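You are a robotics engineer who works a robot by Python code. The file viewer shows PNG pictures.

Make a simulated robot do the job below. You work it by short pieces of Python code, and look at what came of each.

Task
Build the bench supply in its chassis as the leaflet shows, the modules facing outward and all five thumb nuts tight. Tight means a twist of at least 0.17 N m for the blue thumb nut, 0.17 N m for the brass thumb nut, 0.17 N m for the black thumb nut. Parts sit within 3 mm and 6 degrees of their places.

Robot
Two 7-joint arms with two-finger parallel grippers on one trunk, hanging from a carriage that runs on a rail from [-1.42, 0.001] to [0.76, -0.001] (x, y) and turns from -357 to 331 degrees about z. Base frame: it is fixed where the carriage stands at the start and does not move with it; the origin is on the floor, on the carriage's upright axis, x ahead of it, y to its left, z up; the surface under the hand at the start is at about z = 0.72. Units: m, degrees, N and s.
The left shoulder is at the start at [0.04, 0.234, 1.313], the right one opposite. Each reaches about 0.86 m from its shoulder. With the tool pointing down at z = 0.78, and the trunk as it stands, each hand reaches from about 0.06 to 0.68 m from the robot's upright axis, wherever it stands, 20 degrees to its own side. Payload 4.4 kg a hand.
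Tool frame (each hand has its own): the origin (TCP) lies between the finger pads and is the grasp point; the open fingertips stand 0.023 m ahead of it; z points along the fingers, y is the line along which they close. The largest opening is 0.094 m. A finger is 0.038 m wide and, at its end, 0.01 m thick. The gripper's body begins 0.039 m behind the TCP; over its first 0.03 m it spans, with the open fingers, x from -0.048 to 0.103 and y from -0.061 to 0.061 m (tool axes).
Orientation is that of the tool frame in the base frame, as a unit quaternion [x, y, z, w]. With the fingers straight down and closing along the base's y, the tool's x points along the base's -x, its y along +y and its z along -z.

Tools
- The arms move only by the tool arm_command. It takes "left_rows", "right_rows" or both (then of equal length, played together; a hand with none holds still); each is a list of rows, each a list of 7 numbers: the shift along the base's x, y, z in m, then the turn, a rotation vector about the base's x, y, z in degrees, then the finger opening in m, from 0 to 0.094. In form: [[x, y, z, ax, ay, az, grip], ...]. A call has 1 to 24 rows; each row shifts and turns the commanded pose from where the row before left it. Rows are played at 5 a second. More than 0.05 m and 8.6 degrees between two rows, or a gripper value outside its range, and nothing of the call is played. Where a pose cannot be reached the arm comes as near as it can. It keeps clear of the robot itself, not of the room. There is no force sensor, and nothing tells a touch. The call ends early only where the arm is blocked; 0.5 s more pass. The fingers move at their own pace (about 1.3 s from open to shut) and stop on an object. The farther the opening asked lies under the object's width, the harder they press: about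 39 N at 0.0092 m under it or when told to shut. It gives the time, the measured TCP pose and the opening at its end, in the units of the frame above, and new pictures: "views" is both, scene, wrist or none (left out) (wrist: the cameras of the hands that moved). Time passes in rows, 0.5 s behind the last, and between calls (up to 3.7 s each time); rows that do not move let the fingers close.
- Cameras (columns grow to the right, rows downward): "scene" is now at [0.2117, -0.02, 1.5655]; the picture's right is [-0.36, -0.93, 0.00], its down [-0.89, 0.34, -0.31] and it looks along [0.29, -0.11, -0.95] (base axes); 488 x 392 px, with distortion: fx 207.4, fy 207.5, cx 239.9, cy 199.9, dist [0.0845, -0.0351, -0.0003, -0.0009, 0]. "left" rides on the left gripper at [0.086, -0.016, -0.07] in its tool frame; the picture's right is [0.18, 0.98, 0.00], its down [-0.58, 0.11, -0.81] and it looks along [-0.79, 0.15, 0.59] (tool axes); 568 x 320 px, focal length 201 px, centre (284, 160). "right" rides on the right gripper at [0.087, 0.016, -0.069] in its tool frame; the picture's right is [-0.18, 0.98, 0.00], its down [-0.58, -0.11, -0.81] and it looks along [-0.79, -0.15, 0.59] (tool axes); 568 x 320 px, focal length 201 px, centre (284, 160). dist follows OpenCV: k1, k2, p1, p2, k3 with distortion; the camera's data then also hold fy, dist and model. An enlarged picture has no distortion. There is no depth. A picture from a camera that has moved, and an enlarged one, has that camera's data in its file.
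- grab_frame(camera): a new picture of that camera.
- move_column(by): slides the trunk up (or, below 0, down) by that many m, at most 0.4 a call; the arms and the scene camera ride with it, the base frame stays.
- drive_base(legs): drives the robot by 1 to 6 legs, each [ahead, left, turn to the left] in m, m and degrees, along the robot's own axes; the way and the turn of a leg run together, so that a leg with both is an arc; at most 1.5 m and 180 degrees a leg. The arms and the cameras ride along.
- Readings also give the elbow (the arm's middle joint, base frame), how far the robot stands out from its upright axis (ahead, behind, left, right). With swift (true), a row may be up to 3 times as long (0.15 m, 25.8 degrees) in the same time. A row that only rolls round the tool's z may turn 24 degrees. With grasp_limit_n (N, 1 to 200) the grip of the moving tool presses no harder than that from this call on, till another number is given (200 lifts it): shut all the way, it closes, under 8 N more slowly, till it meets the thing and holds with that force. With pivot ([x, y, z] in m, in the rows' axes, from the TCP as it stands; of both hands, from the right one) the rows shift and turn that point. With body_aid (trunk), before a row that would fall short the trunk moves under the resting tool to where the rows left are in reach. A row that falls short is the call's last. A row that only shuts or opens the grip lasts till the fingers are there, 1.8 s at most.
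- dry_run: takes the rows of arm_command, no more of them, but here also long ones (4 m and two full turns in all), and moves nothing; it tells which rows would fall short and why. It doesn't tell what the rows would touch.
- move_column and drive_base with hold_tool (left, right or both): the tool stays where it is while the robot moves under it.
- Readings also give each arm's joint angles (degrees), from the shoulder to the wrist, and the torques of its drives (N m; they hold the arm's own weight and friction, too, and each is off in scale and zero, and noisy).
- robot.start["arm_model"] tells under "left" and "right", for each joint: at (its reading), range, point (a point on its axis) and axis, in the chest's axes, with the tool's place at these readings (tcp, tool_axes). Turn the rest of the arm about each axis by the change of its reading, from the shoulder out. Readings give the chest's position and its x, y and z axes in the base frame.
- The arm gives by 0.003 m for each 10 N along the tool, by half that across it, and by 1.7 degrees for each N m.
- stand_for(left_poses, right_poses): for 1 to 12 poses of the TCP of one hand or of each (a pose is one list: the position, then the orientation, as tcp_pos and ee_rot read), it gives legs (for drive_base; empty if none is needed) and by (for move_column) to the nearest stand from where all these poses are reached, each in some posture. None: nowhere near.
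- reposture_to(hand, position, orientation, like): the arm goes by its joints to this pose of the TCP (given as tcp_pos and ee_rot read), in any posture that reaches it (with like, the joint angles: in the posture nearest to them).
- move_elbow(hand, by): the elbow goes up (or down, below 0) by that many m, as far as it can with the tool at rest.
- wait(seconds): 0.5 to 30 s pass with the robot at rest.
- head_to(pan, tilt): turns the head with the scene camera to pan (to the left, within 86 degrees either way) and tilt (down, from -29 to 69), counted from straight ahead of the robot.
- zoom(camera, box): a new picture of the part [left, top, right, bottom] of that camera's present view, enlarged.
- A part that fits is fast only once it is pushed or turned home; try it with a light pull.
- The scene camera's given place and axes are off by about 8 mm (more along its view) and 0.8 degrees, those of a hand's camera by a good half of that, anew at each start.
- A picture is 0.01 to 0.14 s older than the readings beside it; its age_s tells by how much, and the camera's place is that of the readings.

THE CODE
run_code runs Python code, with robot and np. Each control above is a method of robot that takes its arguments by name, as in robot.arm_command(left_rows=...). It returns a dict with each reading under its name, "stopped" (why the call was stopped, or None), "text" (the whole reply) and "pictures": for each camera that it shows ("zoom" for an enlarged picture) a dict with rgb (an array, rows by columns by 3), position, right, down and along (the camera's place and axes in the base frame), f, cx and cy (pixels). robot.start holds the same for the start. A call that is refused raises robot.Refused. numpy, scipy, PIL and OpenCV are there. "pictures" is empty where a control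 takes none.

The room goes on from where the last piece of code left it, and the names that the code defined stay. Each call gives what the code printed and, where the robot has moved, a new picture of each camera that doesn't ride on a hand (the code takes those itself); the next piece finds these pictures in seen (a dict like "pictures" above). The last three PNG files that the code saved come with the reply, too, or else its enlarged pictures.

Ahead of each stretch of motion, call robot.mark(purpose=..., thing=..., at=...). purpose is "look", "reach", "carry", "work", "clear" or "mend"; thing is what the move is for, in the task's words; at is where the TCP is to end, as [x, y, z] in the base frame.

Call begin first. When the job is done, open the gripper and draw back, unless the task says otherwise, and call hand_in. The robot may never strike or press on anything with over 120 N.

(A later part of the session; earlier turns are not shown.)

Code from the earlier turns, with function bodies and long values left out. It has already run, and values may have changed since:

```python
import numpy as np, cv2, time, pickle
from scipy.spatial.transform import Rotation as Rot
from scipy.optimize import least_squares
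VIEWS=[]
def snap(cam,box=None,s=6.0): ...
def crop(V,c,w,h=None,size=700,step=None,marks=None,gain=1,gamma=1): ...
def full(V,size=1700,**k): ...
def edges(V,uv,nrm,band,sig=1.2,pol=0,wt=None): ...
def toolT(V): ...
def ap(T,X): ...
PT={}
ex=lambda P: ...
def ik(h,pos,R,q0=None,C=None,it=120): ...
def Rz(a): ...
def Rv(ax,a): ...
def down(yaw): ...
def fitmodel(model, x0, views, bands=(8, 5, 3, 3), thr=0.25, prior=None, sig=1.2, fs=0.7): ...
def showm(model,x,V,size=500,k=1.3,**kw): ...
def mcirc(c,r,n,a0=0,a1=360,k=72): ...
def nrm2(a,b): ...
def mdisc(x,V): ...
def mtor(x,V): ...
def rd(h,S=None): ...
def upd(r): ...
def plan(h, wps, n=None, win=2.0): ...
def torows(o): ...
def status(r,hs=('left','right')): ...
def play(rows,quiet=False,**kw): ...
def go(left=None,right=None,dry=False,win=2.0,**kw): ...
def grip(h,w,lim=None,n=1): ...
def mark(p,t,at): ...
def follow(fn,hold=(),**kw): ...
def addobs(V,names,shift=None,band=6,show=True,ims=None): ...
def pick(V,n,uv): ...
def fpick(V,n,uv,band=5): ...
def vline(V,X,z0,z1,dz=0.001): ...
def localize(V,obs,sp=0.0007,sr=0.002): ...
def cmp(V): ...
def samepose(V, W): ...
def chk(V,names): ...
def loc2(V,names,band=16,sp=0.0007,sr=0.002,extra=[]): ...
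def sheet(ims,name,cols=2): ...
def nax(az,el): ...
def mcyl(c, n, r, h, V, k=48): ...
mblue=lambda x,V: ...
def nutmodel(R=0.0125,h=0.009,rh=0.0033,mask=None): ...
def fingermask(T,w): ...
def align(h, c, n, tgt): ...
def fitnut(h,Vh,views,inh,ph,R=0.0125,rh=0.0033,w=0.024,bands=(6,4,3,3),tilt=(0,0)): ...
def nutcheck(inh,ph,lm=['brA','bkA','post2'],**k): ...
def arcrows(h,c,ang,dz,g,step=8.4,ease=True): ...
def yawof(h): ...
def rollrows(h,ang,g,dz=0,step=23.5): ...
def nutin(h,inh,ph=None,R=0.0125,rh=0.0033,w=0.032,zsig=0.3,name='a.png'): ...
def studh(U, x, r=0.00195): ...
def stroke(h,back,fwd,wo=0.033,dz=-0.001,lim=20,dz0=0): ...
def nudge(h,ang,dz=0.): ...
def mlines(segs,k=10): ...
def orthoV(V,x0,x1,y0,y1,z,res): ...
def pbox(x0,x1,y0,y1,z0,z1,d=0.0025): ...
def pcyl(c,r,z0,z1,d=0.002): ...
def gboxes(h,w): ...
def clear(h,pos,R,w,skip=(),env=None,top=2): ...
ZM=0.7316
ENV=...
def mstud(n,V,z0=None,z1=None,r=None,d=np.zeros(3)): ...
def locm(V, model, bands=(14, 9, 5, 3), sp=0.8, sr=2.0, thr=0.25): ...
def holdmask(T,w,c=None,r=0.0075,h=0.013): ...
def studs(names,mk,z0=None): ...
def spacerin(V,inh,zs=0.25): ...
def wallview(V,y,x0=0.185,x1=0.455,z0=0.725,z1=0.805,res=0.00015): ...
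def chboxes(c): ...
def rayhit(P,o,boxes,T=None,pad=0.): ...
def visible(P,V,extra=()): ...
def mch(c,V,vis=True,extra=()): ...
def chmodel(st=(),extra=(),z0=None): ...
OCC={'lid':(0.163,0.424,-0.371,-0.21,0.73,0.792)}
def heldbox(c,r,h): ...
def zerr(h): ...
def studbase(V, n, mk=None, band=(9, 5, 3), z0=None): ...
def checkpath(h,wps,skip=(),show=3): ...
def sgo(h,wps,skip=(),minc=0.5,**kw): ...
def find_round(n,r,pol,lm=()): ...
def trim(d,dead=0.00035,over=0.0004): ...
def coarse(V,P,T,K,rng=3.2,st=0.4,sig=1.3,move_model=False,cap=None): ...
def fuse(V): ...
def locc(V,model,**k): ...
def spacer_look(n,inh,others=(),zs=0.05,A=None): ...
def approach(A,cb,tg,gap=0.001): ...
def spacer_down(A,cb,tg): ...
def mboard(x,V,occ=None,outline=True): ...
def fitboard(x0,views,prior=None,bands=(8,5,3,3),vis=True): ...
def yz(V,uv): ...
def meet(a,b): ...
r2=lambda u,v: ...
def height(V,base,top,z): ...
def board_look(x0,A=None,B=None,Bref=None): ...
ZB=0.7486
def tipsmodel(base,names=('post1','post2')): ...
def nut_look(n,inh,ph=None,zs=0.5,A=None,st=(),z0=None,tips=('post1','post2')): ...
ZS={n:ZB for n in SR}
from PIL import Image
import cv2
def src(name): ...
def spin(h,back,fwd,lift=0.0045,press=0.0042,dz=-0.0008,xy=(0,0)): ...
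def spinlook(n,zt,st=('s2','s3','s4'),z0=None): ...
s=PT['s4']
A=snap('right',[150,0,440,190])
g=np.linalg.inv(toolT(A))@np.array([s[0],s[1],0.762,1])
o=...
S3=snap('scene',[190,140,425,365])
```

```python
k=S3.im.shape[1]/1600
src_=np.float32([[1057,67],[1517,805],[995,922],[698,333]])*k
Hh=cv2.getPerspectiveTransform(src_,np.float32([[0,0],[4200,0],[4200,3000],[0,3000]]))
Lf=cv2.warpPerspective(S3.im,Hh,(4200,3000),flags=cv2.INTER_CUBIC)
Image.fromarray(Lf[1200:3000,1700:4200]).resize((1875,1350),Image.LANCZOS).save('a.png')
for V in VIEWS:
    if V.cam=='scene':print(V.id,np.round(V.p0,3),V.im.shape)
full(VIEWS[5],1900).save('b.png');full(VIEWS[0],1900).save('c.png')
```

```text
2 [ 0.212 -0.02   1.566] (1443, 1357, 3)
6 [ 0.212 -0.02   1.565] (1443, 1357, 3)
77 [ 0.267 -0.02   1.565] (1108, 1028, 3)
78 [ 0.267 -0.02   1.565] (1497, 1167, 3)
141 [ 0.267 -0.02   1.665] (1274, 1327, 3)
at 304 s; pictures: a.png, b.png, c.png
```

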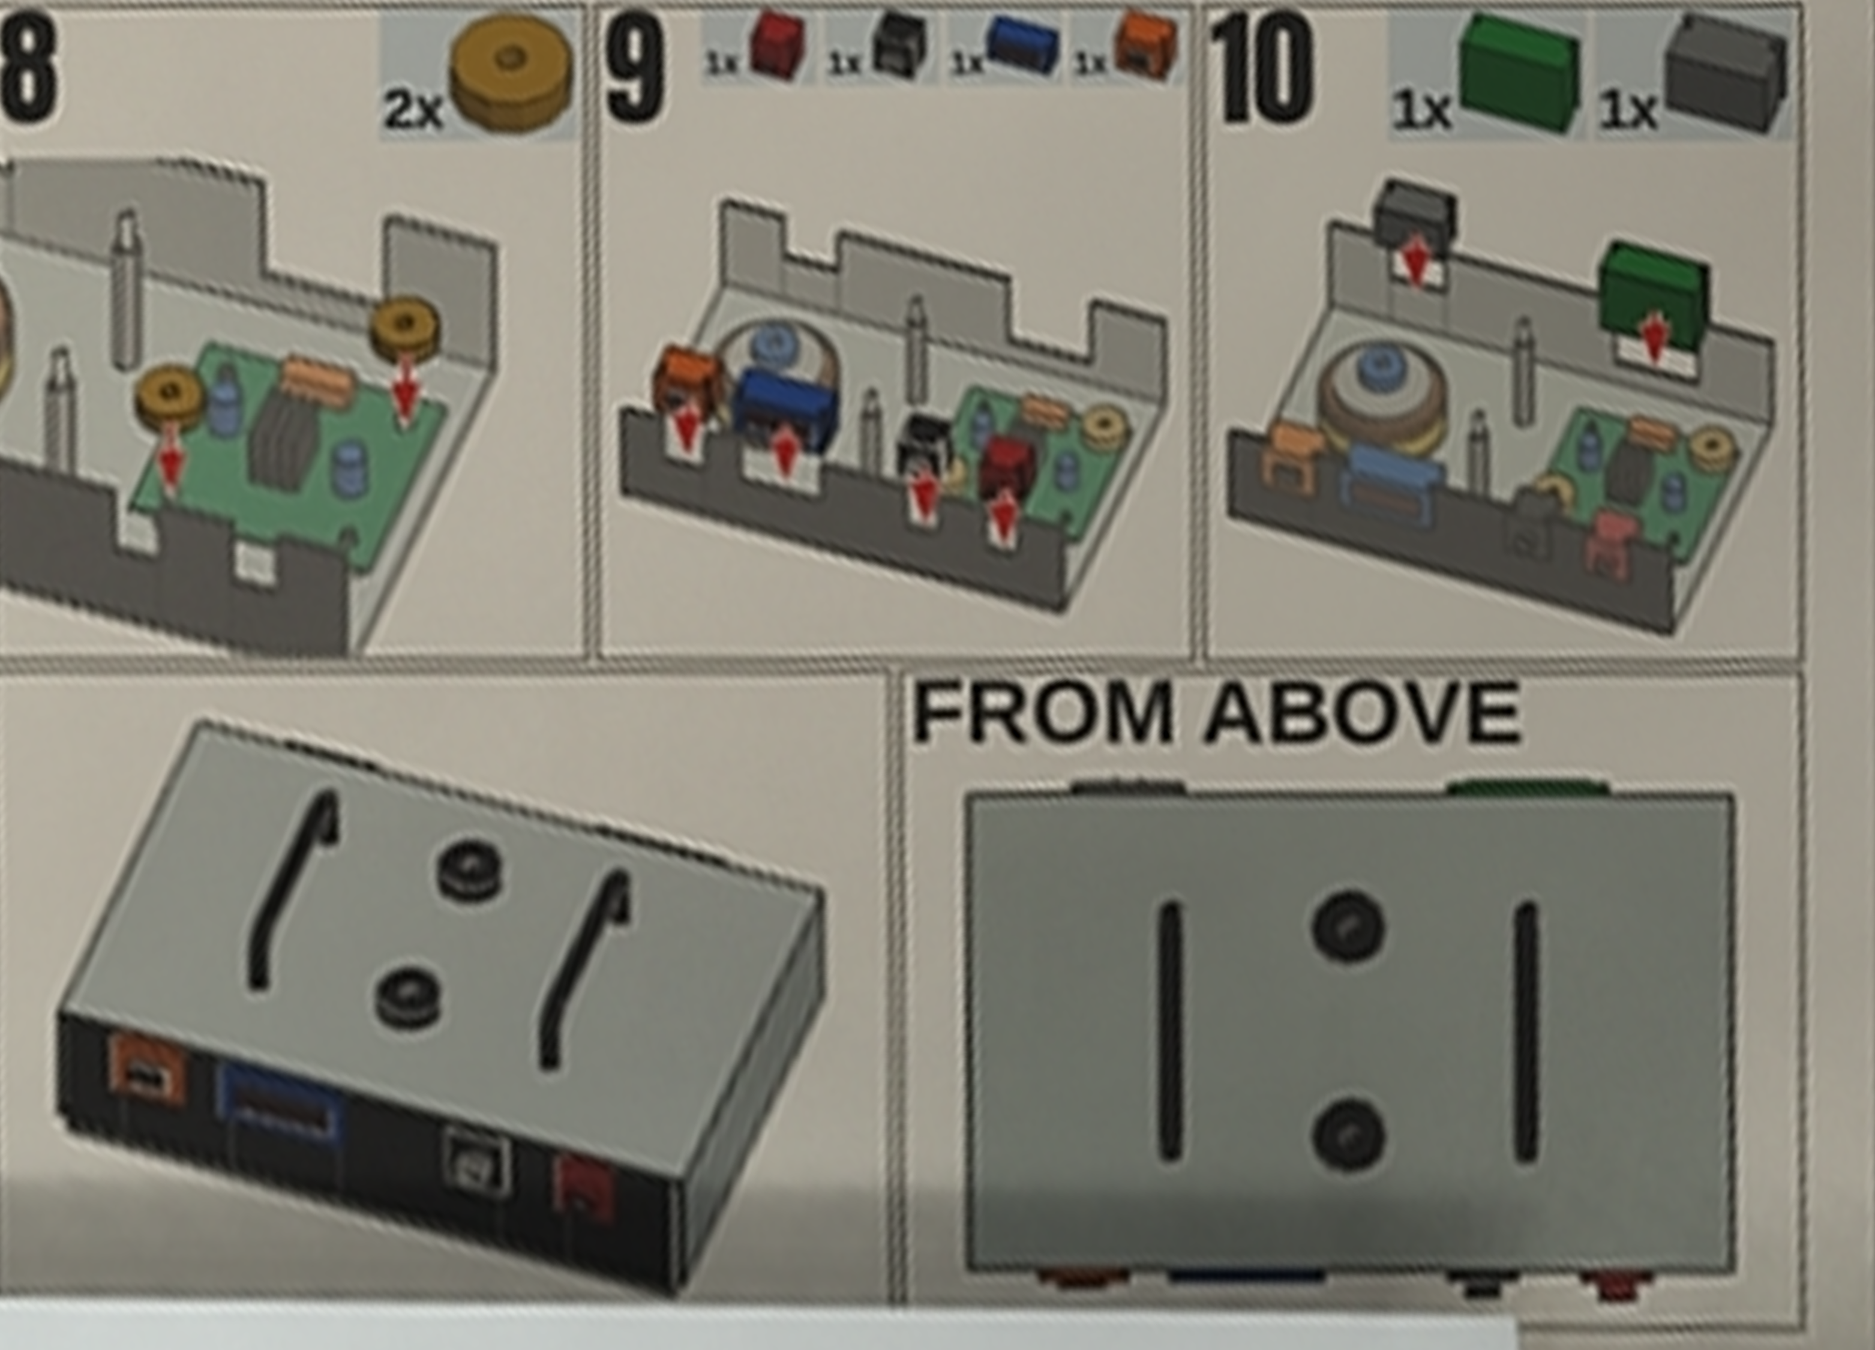

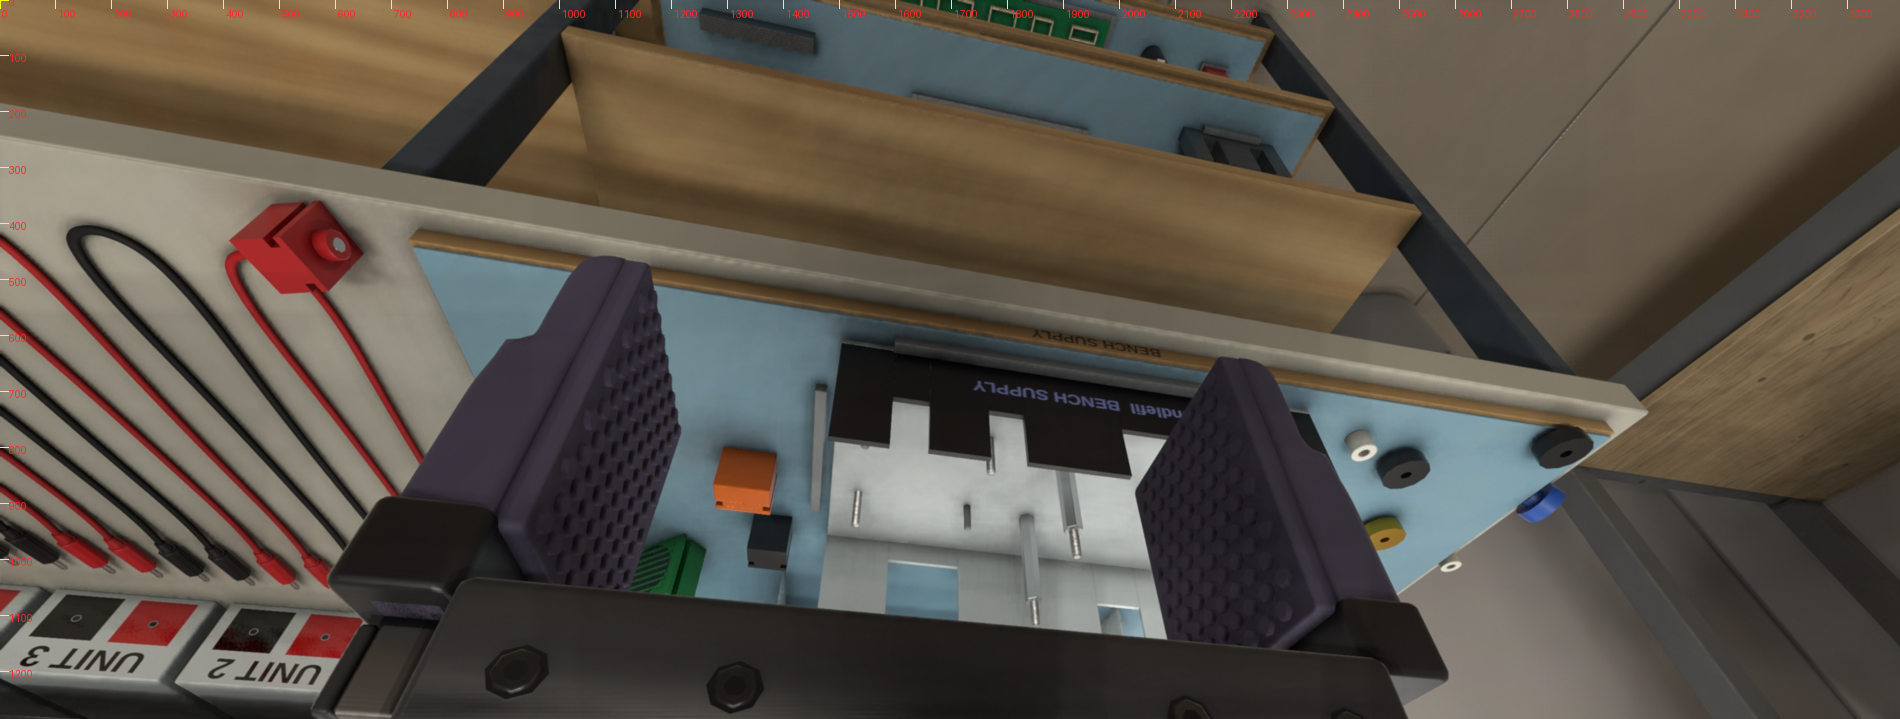

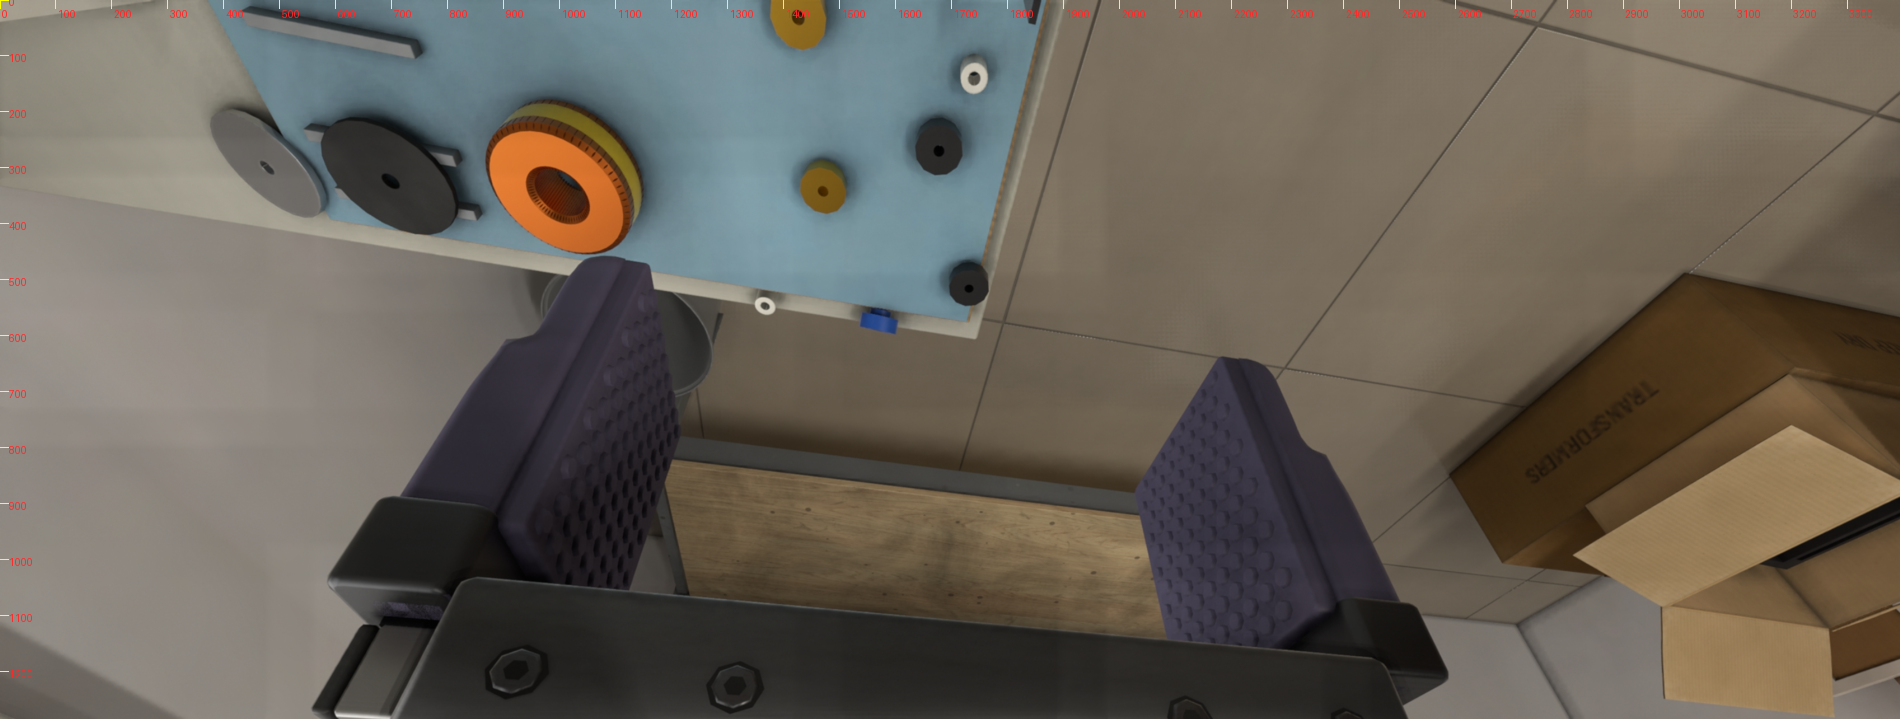

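```python
AR=snap('right');locc(AR,tipsmodel(chmodel(['s2','s3'],(),z0=ZS)));BL=snap('left');locc(BL,tipsmodel(chmodel(['s2','s3'],(),z0=ZS)))
MC={'black':[0.157,-0.155,0.747],'orange':[0.144,-0.096,0.747],'green':[0.078,-0.205,0.755],'blue':[0.032,-0.13,0.747],'grey':[-0.018,-0.197,0.735],'red':[-0.035,0.01,0.735]}
def seenin(c,r=0.02):
    out=[];c=np.array(c)
    for V in VIEWS:
        p,R=V.pose();z=(c-p)@R[:,2]
        if z<0.03:continue
        q=V.proj(c);m=r*1200/z*0.6
        if not(m<q[0]<V.im.shape[1]-m and m<q[1]<V.im.shape[0]-m):continue
        if V.cam!='scene':
            P=c+np.array([[a,b,d] for a in(-.01,.01) for b in(-.01,.01) for d in(-.005,.015)])
            if visible(P,V).mean()<0.6:continue
        out.append((V.id,round(z,2)))
    return out
for n,c in MC.items():print(n,seenin(c))
full(AR,1900).save('a.png');full(BL,1900).save('b.png')
```

```text
locm 142 [-1.6  -0.68  1.53  0.78  1.13  5.16] n 159 med 0.54
locm 143 [-1.3   0.97 -1.37 -1.26  2.13  2.84] n 388 med 0.24
black [(2, np.float64(0.78)), (6, np.float64(0.78)), (77, np.float64(0.77)), (141, np.float64(0.86))]
orange [(2, np.float64(0.77)), (5, np.float64(0.38)), (6, np.float64(0.77)), (77, np.float64(0.76)), (126, np.float64(0.17)), (128, np.float64(0.17)), (130, np.float64(0.17)), (132, np.float64(0.17)), (141, np.float64(0.85))]
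green [(2, np.float64(0.76)), (6, np.float64(0.76)), (77, np.float64(0.74)), (141, np.float64(0.84))]
blue [(2, np.float64(0.74)), (6, np.float64(0.74)), (77, np.float64(0.73)), (141, np.float64(0.82))]
grey [(2, np.float64(0.75)), (6, np.float64(0.75)), (77, np.float64(0.73)), (141, np.float64(0.83))]
red [(2, np.float64(0.72)), (5, np.float64(0.28)), (6, np.float64(0.72)), (141, np.float64(0.8)), (143, np.float64(0.33))]
at 304 s; pictures: a.png, b.png
```

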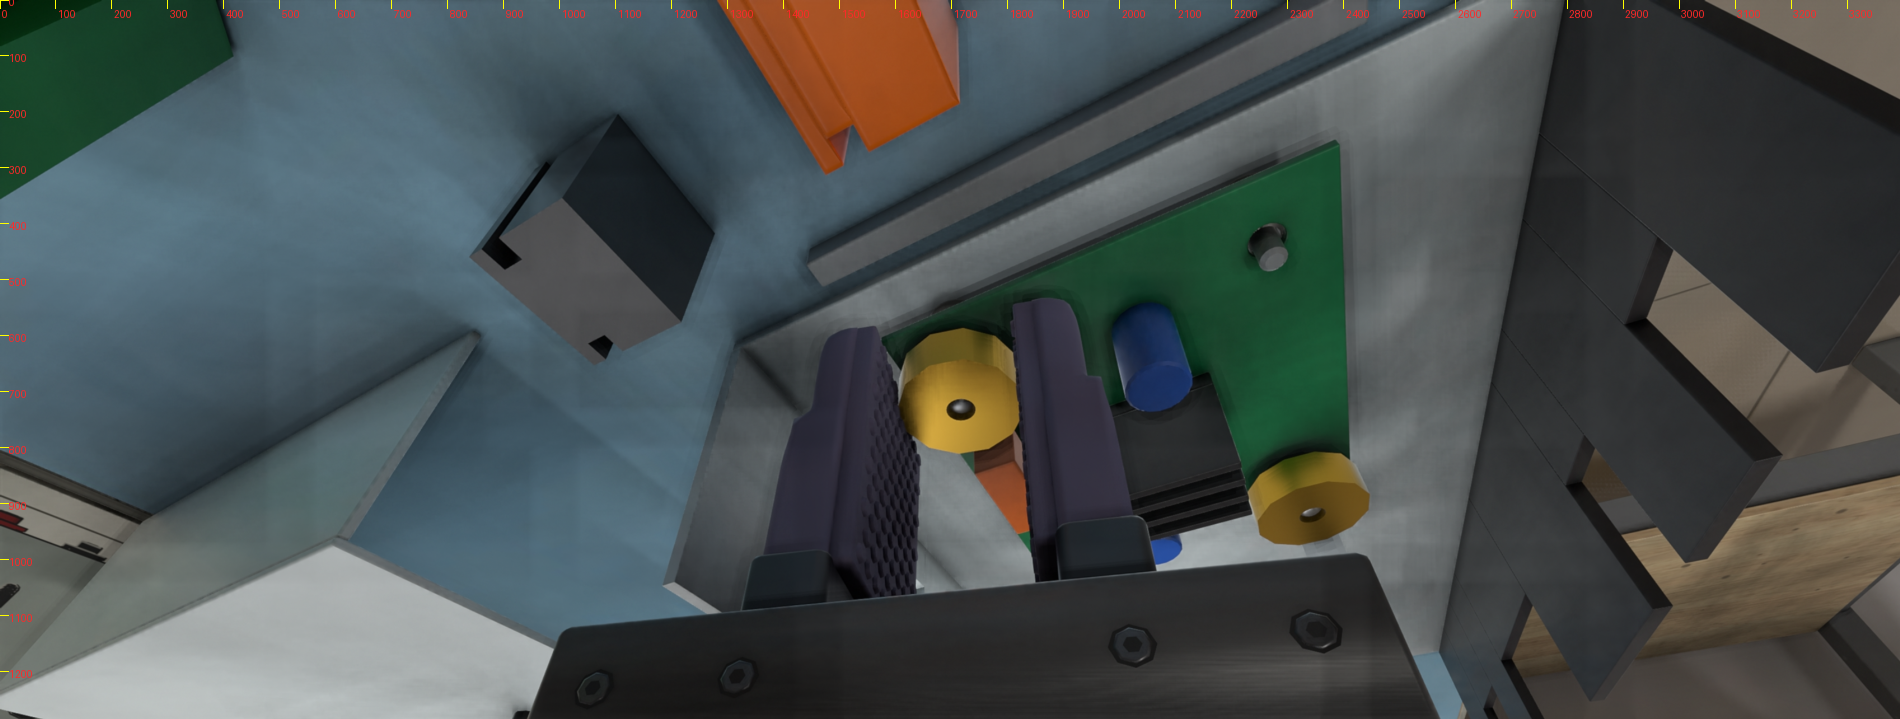

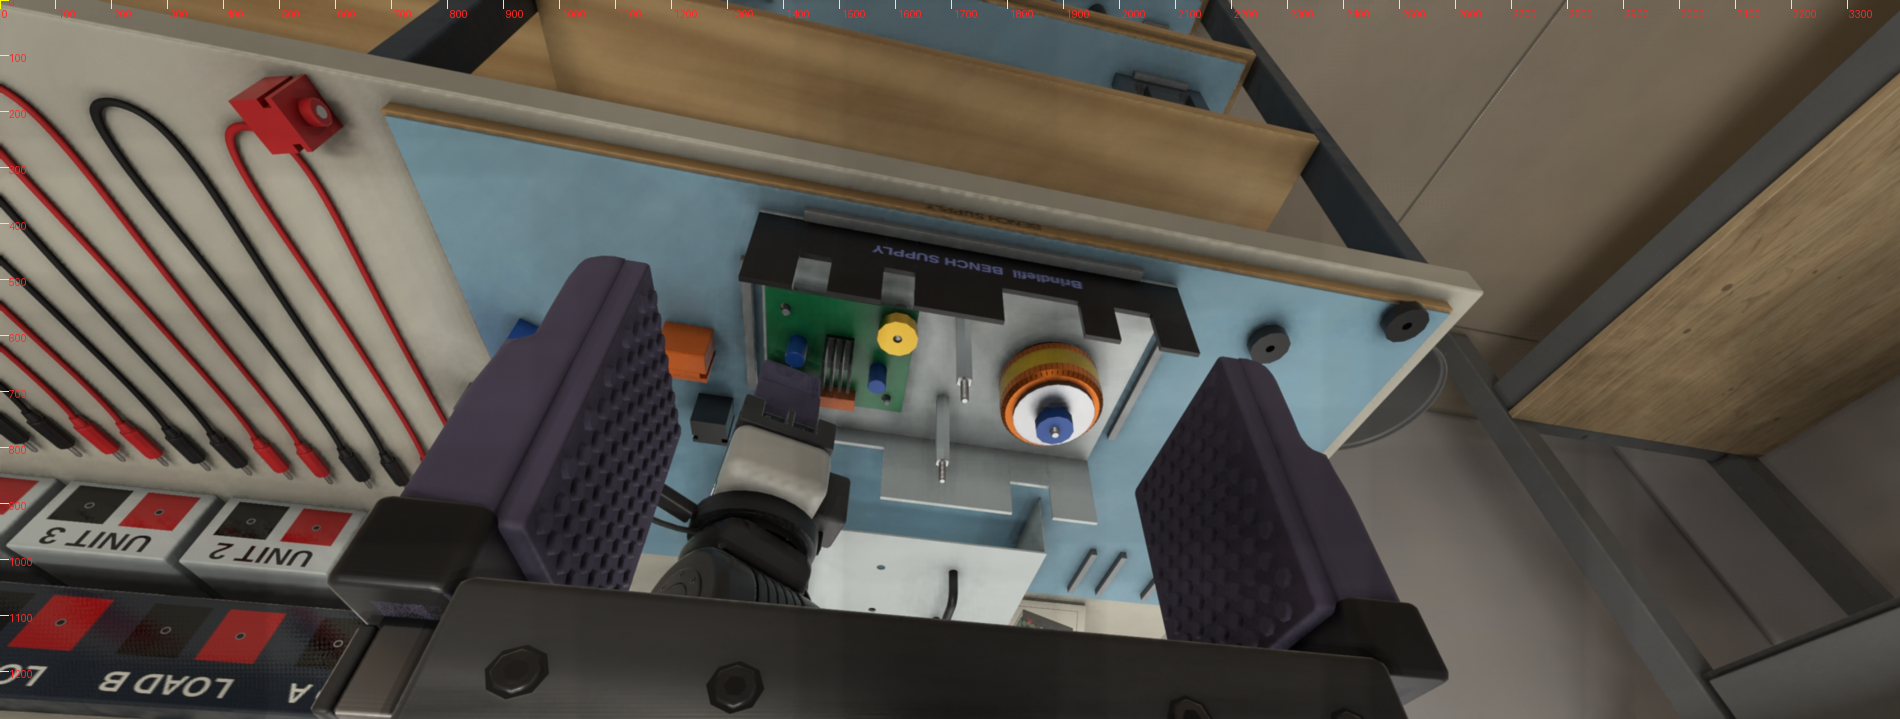

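```python
def cm(n,i,r=0.03,size=600,**k):
    V=VIEWS[i];c=np.array(MC[n]);p,R=V.pose();z=(c-p)@R[:,2];return crop(V,V.proj(c),2*r*1200/z,size=size,gamma=0.65,**k)
sheet([cm('black',142),cm('black',134),cm('black',122),cm('black',125),cm('black',143),cm('black',2)],'a.png',3)
sheet([cm('orange',126),cm('orange',132),cm('orange',122),cm('orange',125),cm('orange',134),cm('orange',2)],'b.png',3)
sheet([cm('red',5,0.04),cm('red',143,0.04),cm('red',2,0.04),cm('blue',126,0.045),cm('blue',2,0.045),cm('blue',141,0.045)],'c.png',3)
```

```text
at 304 s; pictures: a.png, b.png, c.png
```

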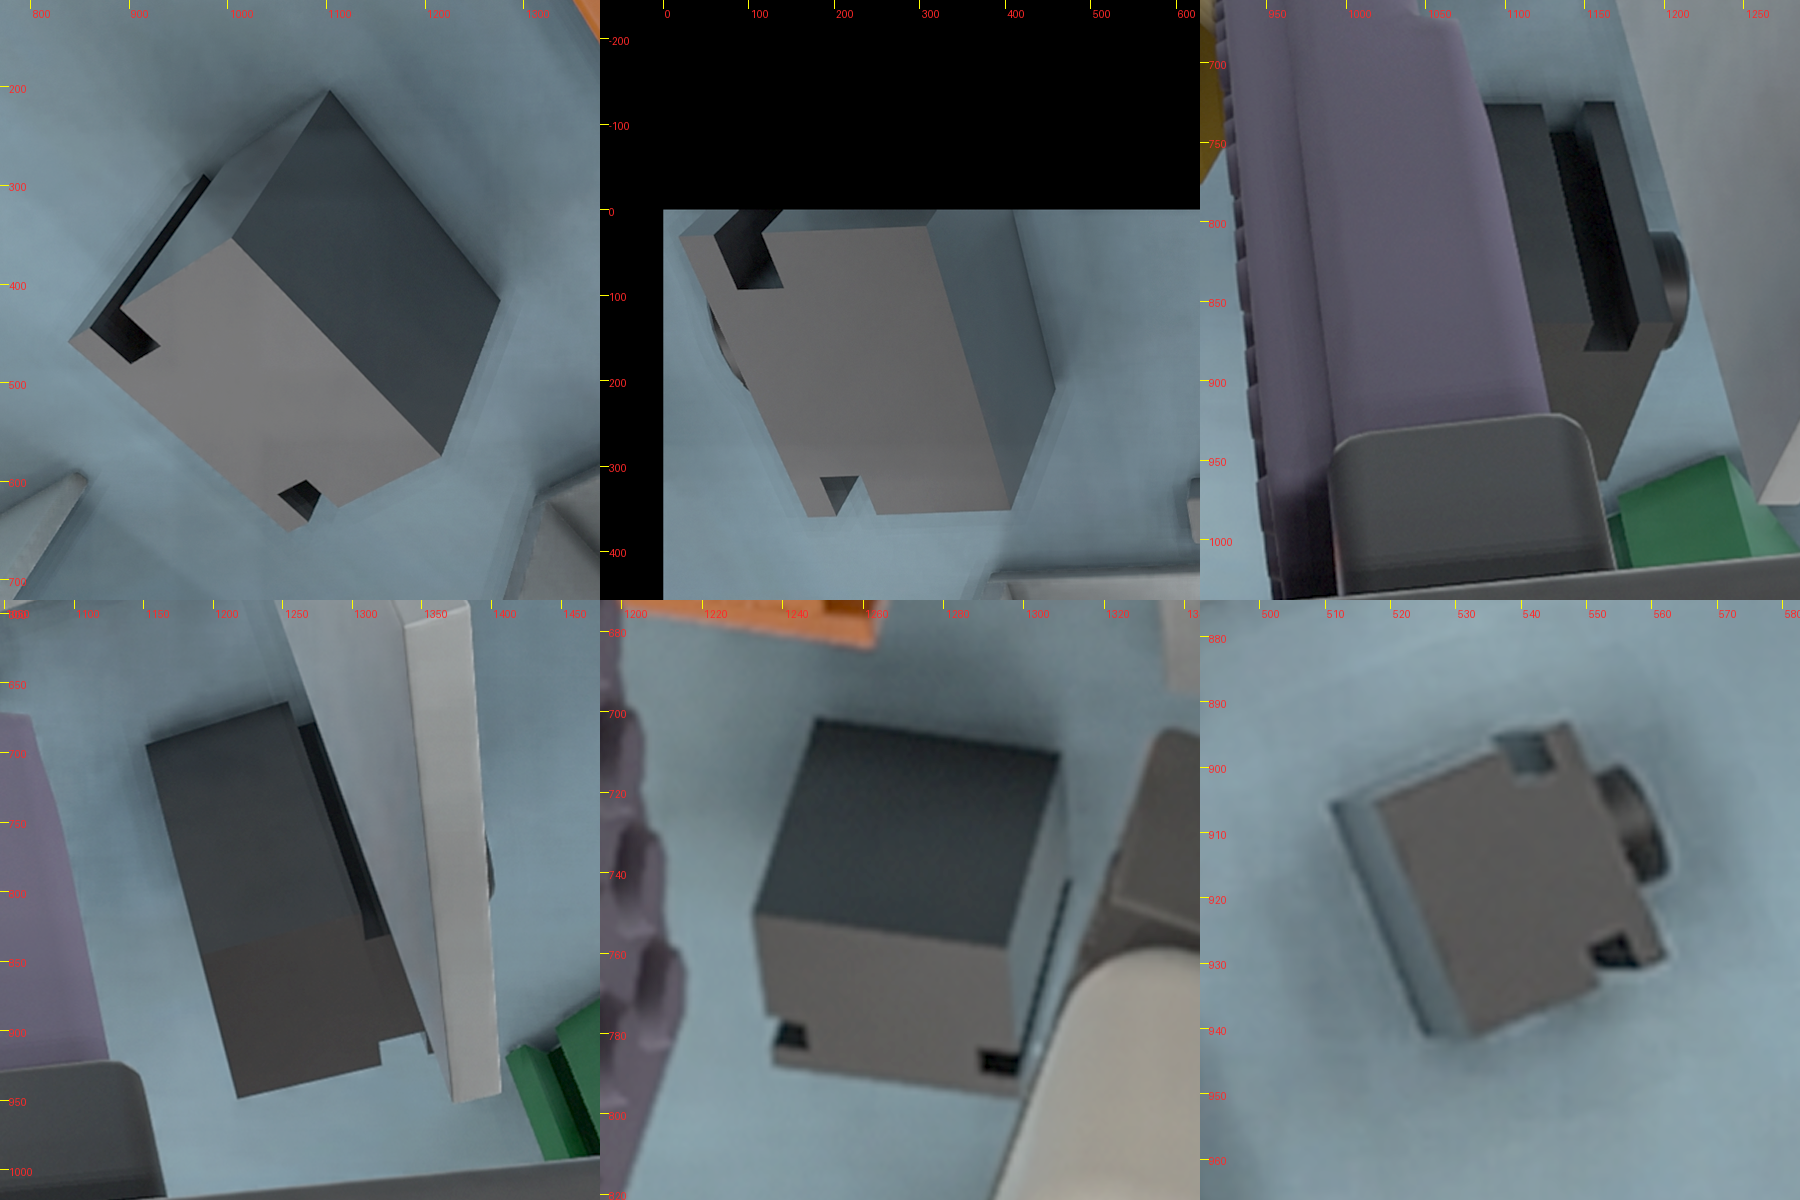

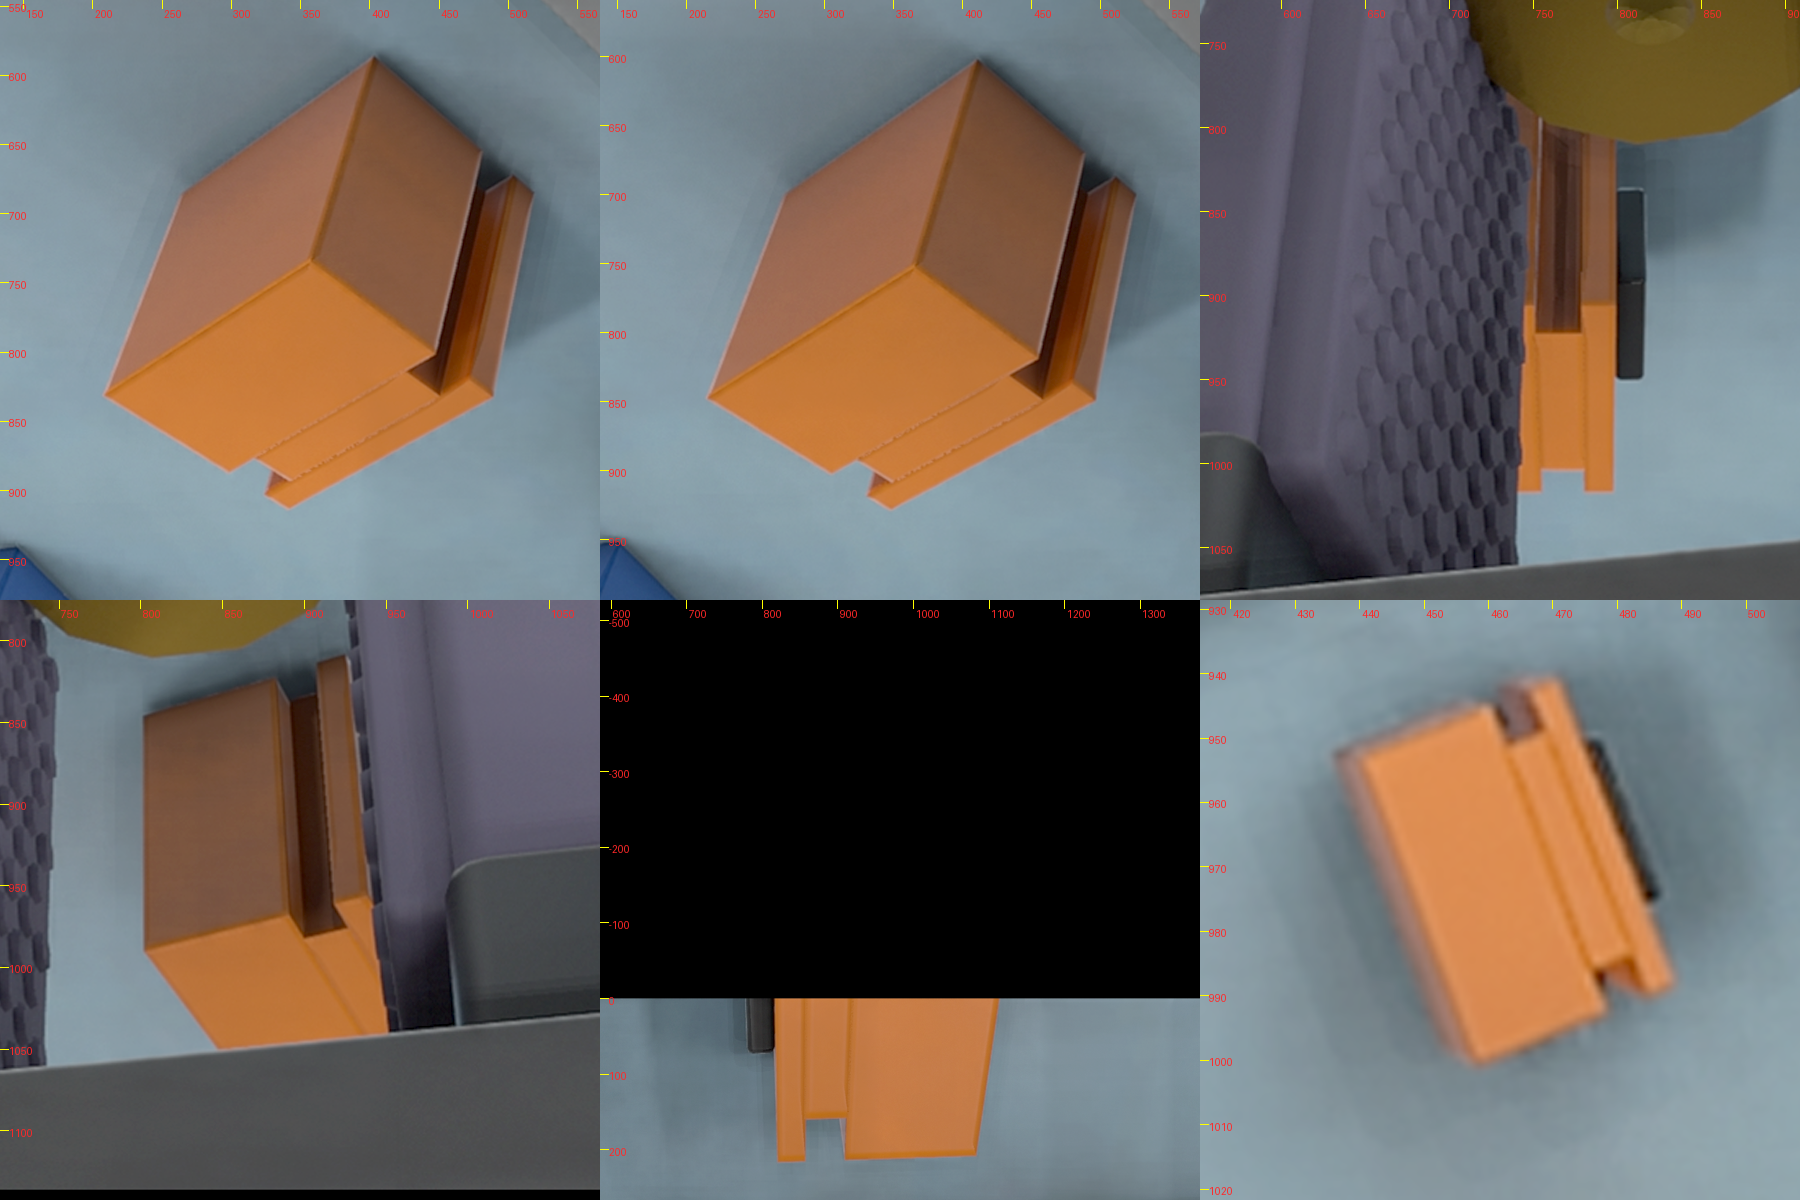

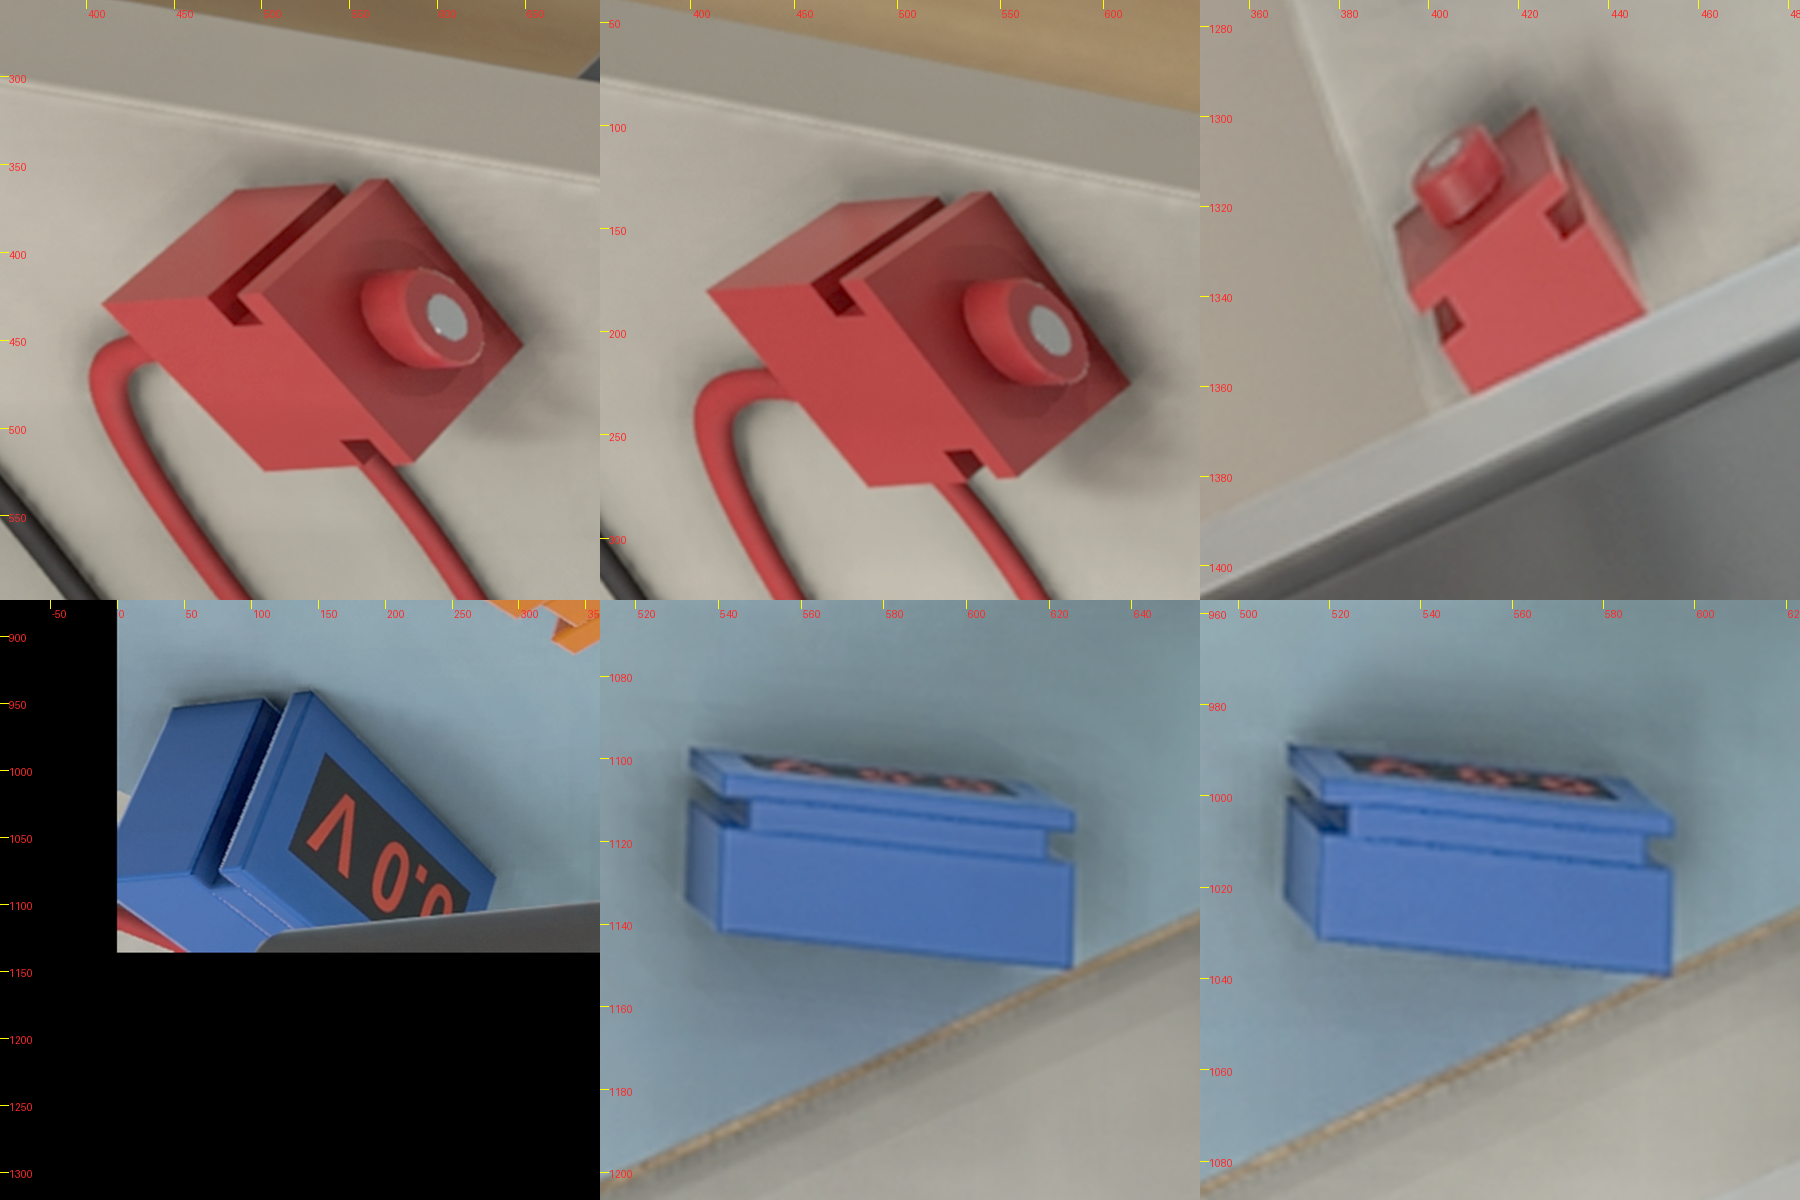

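```python
src30=r'''
def modboxes(d):
    W,wn,H,tf,g,D=np.array(d[:6])*1e-3
    return [(-W/2,W/2,g/2,g/2+tf,0,H),(-wn/2,wn/2,-g/2-0.001,g/2+0.001,0,H),(-W/2,W/2,-g/2-D,-g/2,0,H)]
def modedges(d,cnt=None):
    W,wn,H,tf,g,D=np.array(d[:6])*1e-3
    half=[(W/2,g/2+tf),(W/2,g/2),(wn/2,g/2),(wn/2,-g/2),(W/2,-g/2),(W/2,-g/2-D)];O=half+[(-a,b) for a,b in half[::-1]];S=[]
    for i in range(12):
        a,b=O[i],O[(i+1)%12]
        for z in(0,H):S.append(([*a,z],[*b,z]))
        S.append(([*a,0],[*a,H]))
    S=np.array(S);L=np.linalg.norm(S[:,1]-S[:,0],axis=1)
    if cnt is None:cnt=np.clip(np.round(L/0.002),2,12).astype(int)
    i=np.repeat(np.arange(len(S)),cnt);t=np.concatenate([np.linspace(0.35,0.65,2) if c==2 else np.linspace(0.1,0.9,c) for c in cnt])
    return S[i,0]+(S[i,1]-S[i,0])*t[:,None],((S[:,1]-S[:,0])/L[:,None])[i],cnt
def modT(x):
    T=np.eye(4);T[:3,:3]=Rot.from_rotvec(np.array([x[4],x[5],0])*1e-3).as_matrix()@Rz(np.degrees(x[3]*1e-3));T[:3,3]=np.array(x[:3])*1e-3;return T
PROT={}
def modvis(n,T,d,P,V,world=True,occ=()):
    o=V.pose()[0];Q=ap(T,P);ok=~rayhit(Q,o,modboxes(d),T,pad=-0.00012)
    if n in PROT:
        w,h,L,zc=PROT[n];yf=(d[4]/2+d[3])*1e-3;ok&=~rayhit(Q,o,[(-w/2,w/2,yf+0.0002,yf+L,zc-h/2,zc+h/2)],T)
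    if world:ok&=visible(Q,V,occ)
    else:
        B=gboxes(V.cam,V.state[V.cam+'_width']+0.0015);B.pop('cam');ok&=~rayhit(Q,o,list(B.values()),pad=0.0003);q=V.proj(Q);ok&=(q[:,0]>8)&(q[:,1]>8)&(q[:,0]<V.im.shape[1]-8)&(q[:,1]<V.im.shape[0]-8)
    return ok
def fitmod(n,x0,d0,views,sx,sd,bands=(14,9,5,3,3),world=True,shift=0,occ=(),thr=0.15,mask=None):
    # x: mm,mm,mm,mrad(yaw),mrad,mrad ; d: W,wn,H,tf,g,D ; shift: sigma (px) of a free image shift per view
    x0=np.array(x0,float);d0=np.array(d0,float);v=np.r_[x0,d0,np.zeros(2*len(views))];v0=v.copy();sg=np.r_[sx,sd,np.repeat(np.broadcast_to(shift,len(views)),2)].astype(float);fr=sg>0;cnt=modedges(d0)[2]
    for bd in bands:
        Dd=[]
        for j,V in enumerate(views):
            P,Tn,_=modedges(v[6:12],cnt);T=modT(v);k=modvis(n,T,v[6:12],P,V,world,occ);Q=ap(T,P);q=V.proj(Q);t=V.proj(Q+1e-4*Tn@T[:3,:3].T)-q;q=q+v[12+2*j:14+2*j]
            if mask is not None:k&=mask(P,q,V)
            N=np.stack([t[:,1],-t[:,0]],1);N/=np.linalg.norm(N,axis=1,keepdims=True)+1e-12
            sc=1200/np.linalg.norm(V.pose()[0]-T[:3,3])*1e-3;b=max(2.5,min(bd,bd*sc/7))
            e,m=edges(V,q,N,b,sig=1.2)
            if k.sum():k&=m>max(0.15,thr*np.percentile(m[k],70))
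            Dd.append((V,e,N,k))
        def f(u):
            w=v.copy();w[fr]=u;Q=ap(modT(w),modedges(w[6:12],cnt)[0])
            return np.concatenate([((V.proj(Q[k])+w[12+2*j:14+2*j]-e[k])*N[k]).sum(1) for j,(V,e,N,k) in enumerate(Dd)]+[(u-v0[fr])/sg[fr]])
        so=least_squares(f,v[fr],loss='cauchy',f_scale=max(0.7,bd/5));v[fr]=so.x
    ims=[];Q=ap(modT(v),modedges(v[6:12],cnt)[0])
    for j,(V,e,N,k) in enumerate(Dd):
        q=V.proj(Q)+v[12+2*j:14+2*j];c=(q.max(0)+q.min(0))/2;ims.append(crop(V,c,1.35*np.ptp(q,axis=0).max(),size=600,marks=[q[k]],gamma=0.65))
    print(n,'pos',np.round(v[:3],2),'yaw %.2f'%np.degrees(v[3]*1e-3),'tilt',np.round(np.degrees(v[4:6]*1e-3),2),'dims',np.round(v[6:12],2),'n',[int(k.sum()) for *_,k in Dd],'med %.2f'%np.median(np.abs(so.fun)),'shift',np.round(v[12:],1) if np.any(shift) else '')
    return v[:6],v[6:12],ims
mr=lambda a:np.radians(a)*1e3
'''
exec(src30)
def pk(V,uvs,z):print(V.id,np.round(V.onz(np.array(uvs,float),z)*1e3,1).tolist())
pk(VIEWS[142],[(1103,204),(1276,417)],ZM);pk(VIEWS[142],[(1004,354),(1217,574),(838,458),(1060,650)],ZM+0.03)
pk(VIEWS[126],[(403,587),(263,687),(517,685)],ZM);pk(VIEWS[126],[(358,734),(208,831),(488,831),(341,913)],ZM+0.03)
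pk(VIEWS[143],[(408,181),(487,275),(533,162),(557,270)],0.75);pk(VIEWS[143],[(472,140),(545,133),(613,225)],0.72)
pk(VIEWS[2],[(540,1141),(625,1150),(626,1113),(540,1104)],ZM+0.03)
sheet([cm('green',2,0.05),cm('green',77,0.05),cm('green',5,0.05),cm('grey',2,0.04),cm('grey',77,0.04),cm('green',79,0.05)],'a.png',3)
```

```text
142 [[147.0, -145.9, 731.6], [171.3, -146.1, 731.6]]
142 [[146.8, -144.9, 761.6], [170.7, -145.0, 761.6], [146.6, -166.0, 761.6], [170.3, -166.1, 761.6]]
126 [[161.6, -87.2, 731.6], [131.1, -86.6, 731.6], [161.4, -108.1, 731.6]]
126 [[163.2, -86.3, 761.6], [133.4, -85.8, 761.6], [162.8, -107.1, 761.6], [133.0, -106.8, 761.6]]
143 [[-46.5, 14.4, 750.0], [-40.3, -8.4, 750.0], [-11.8, 25.6, 750.0], [-20.4, -3.2, 750.0]]
143 [[-48.5, 13.0, 720.0], [-27.6, 18.8, 720.0], [-21.2, -3.9, 720.0]]
2 [[41.4, -101.5, 761.6], [18.3, -147.5, 761.6], [36.4, -157.0, 761.6], [60.0, -110.0, 761.6]]
at 304 s; pictures: a.png
```

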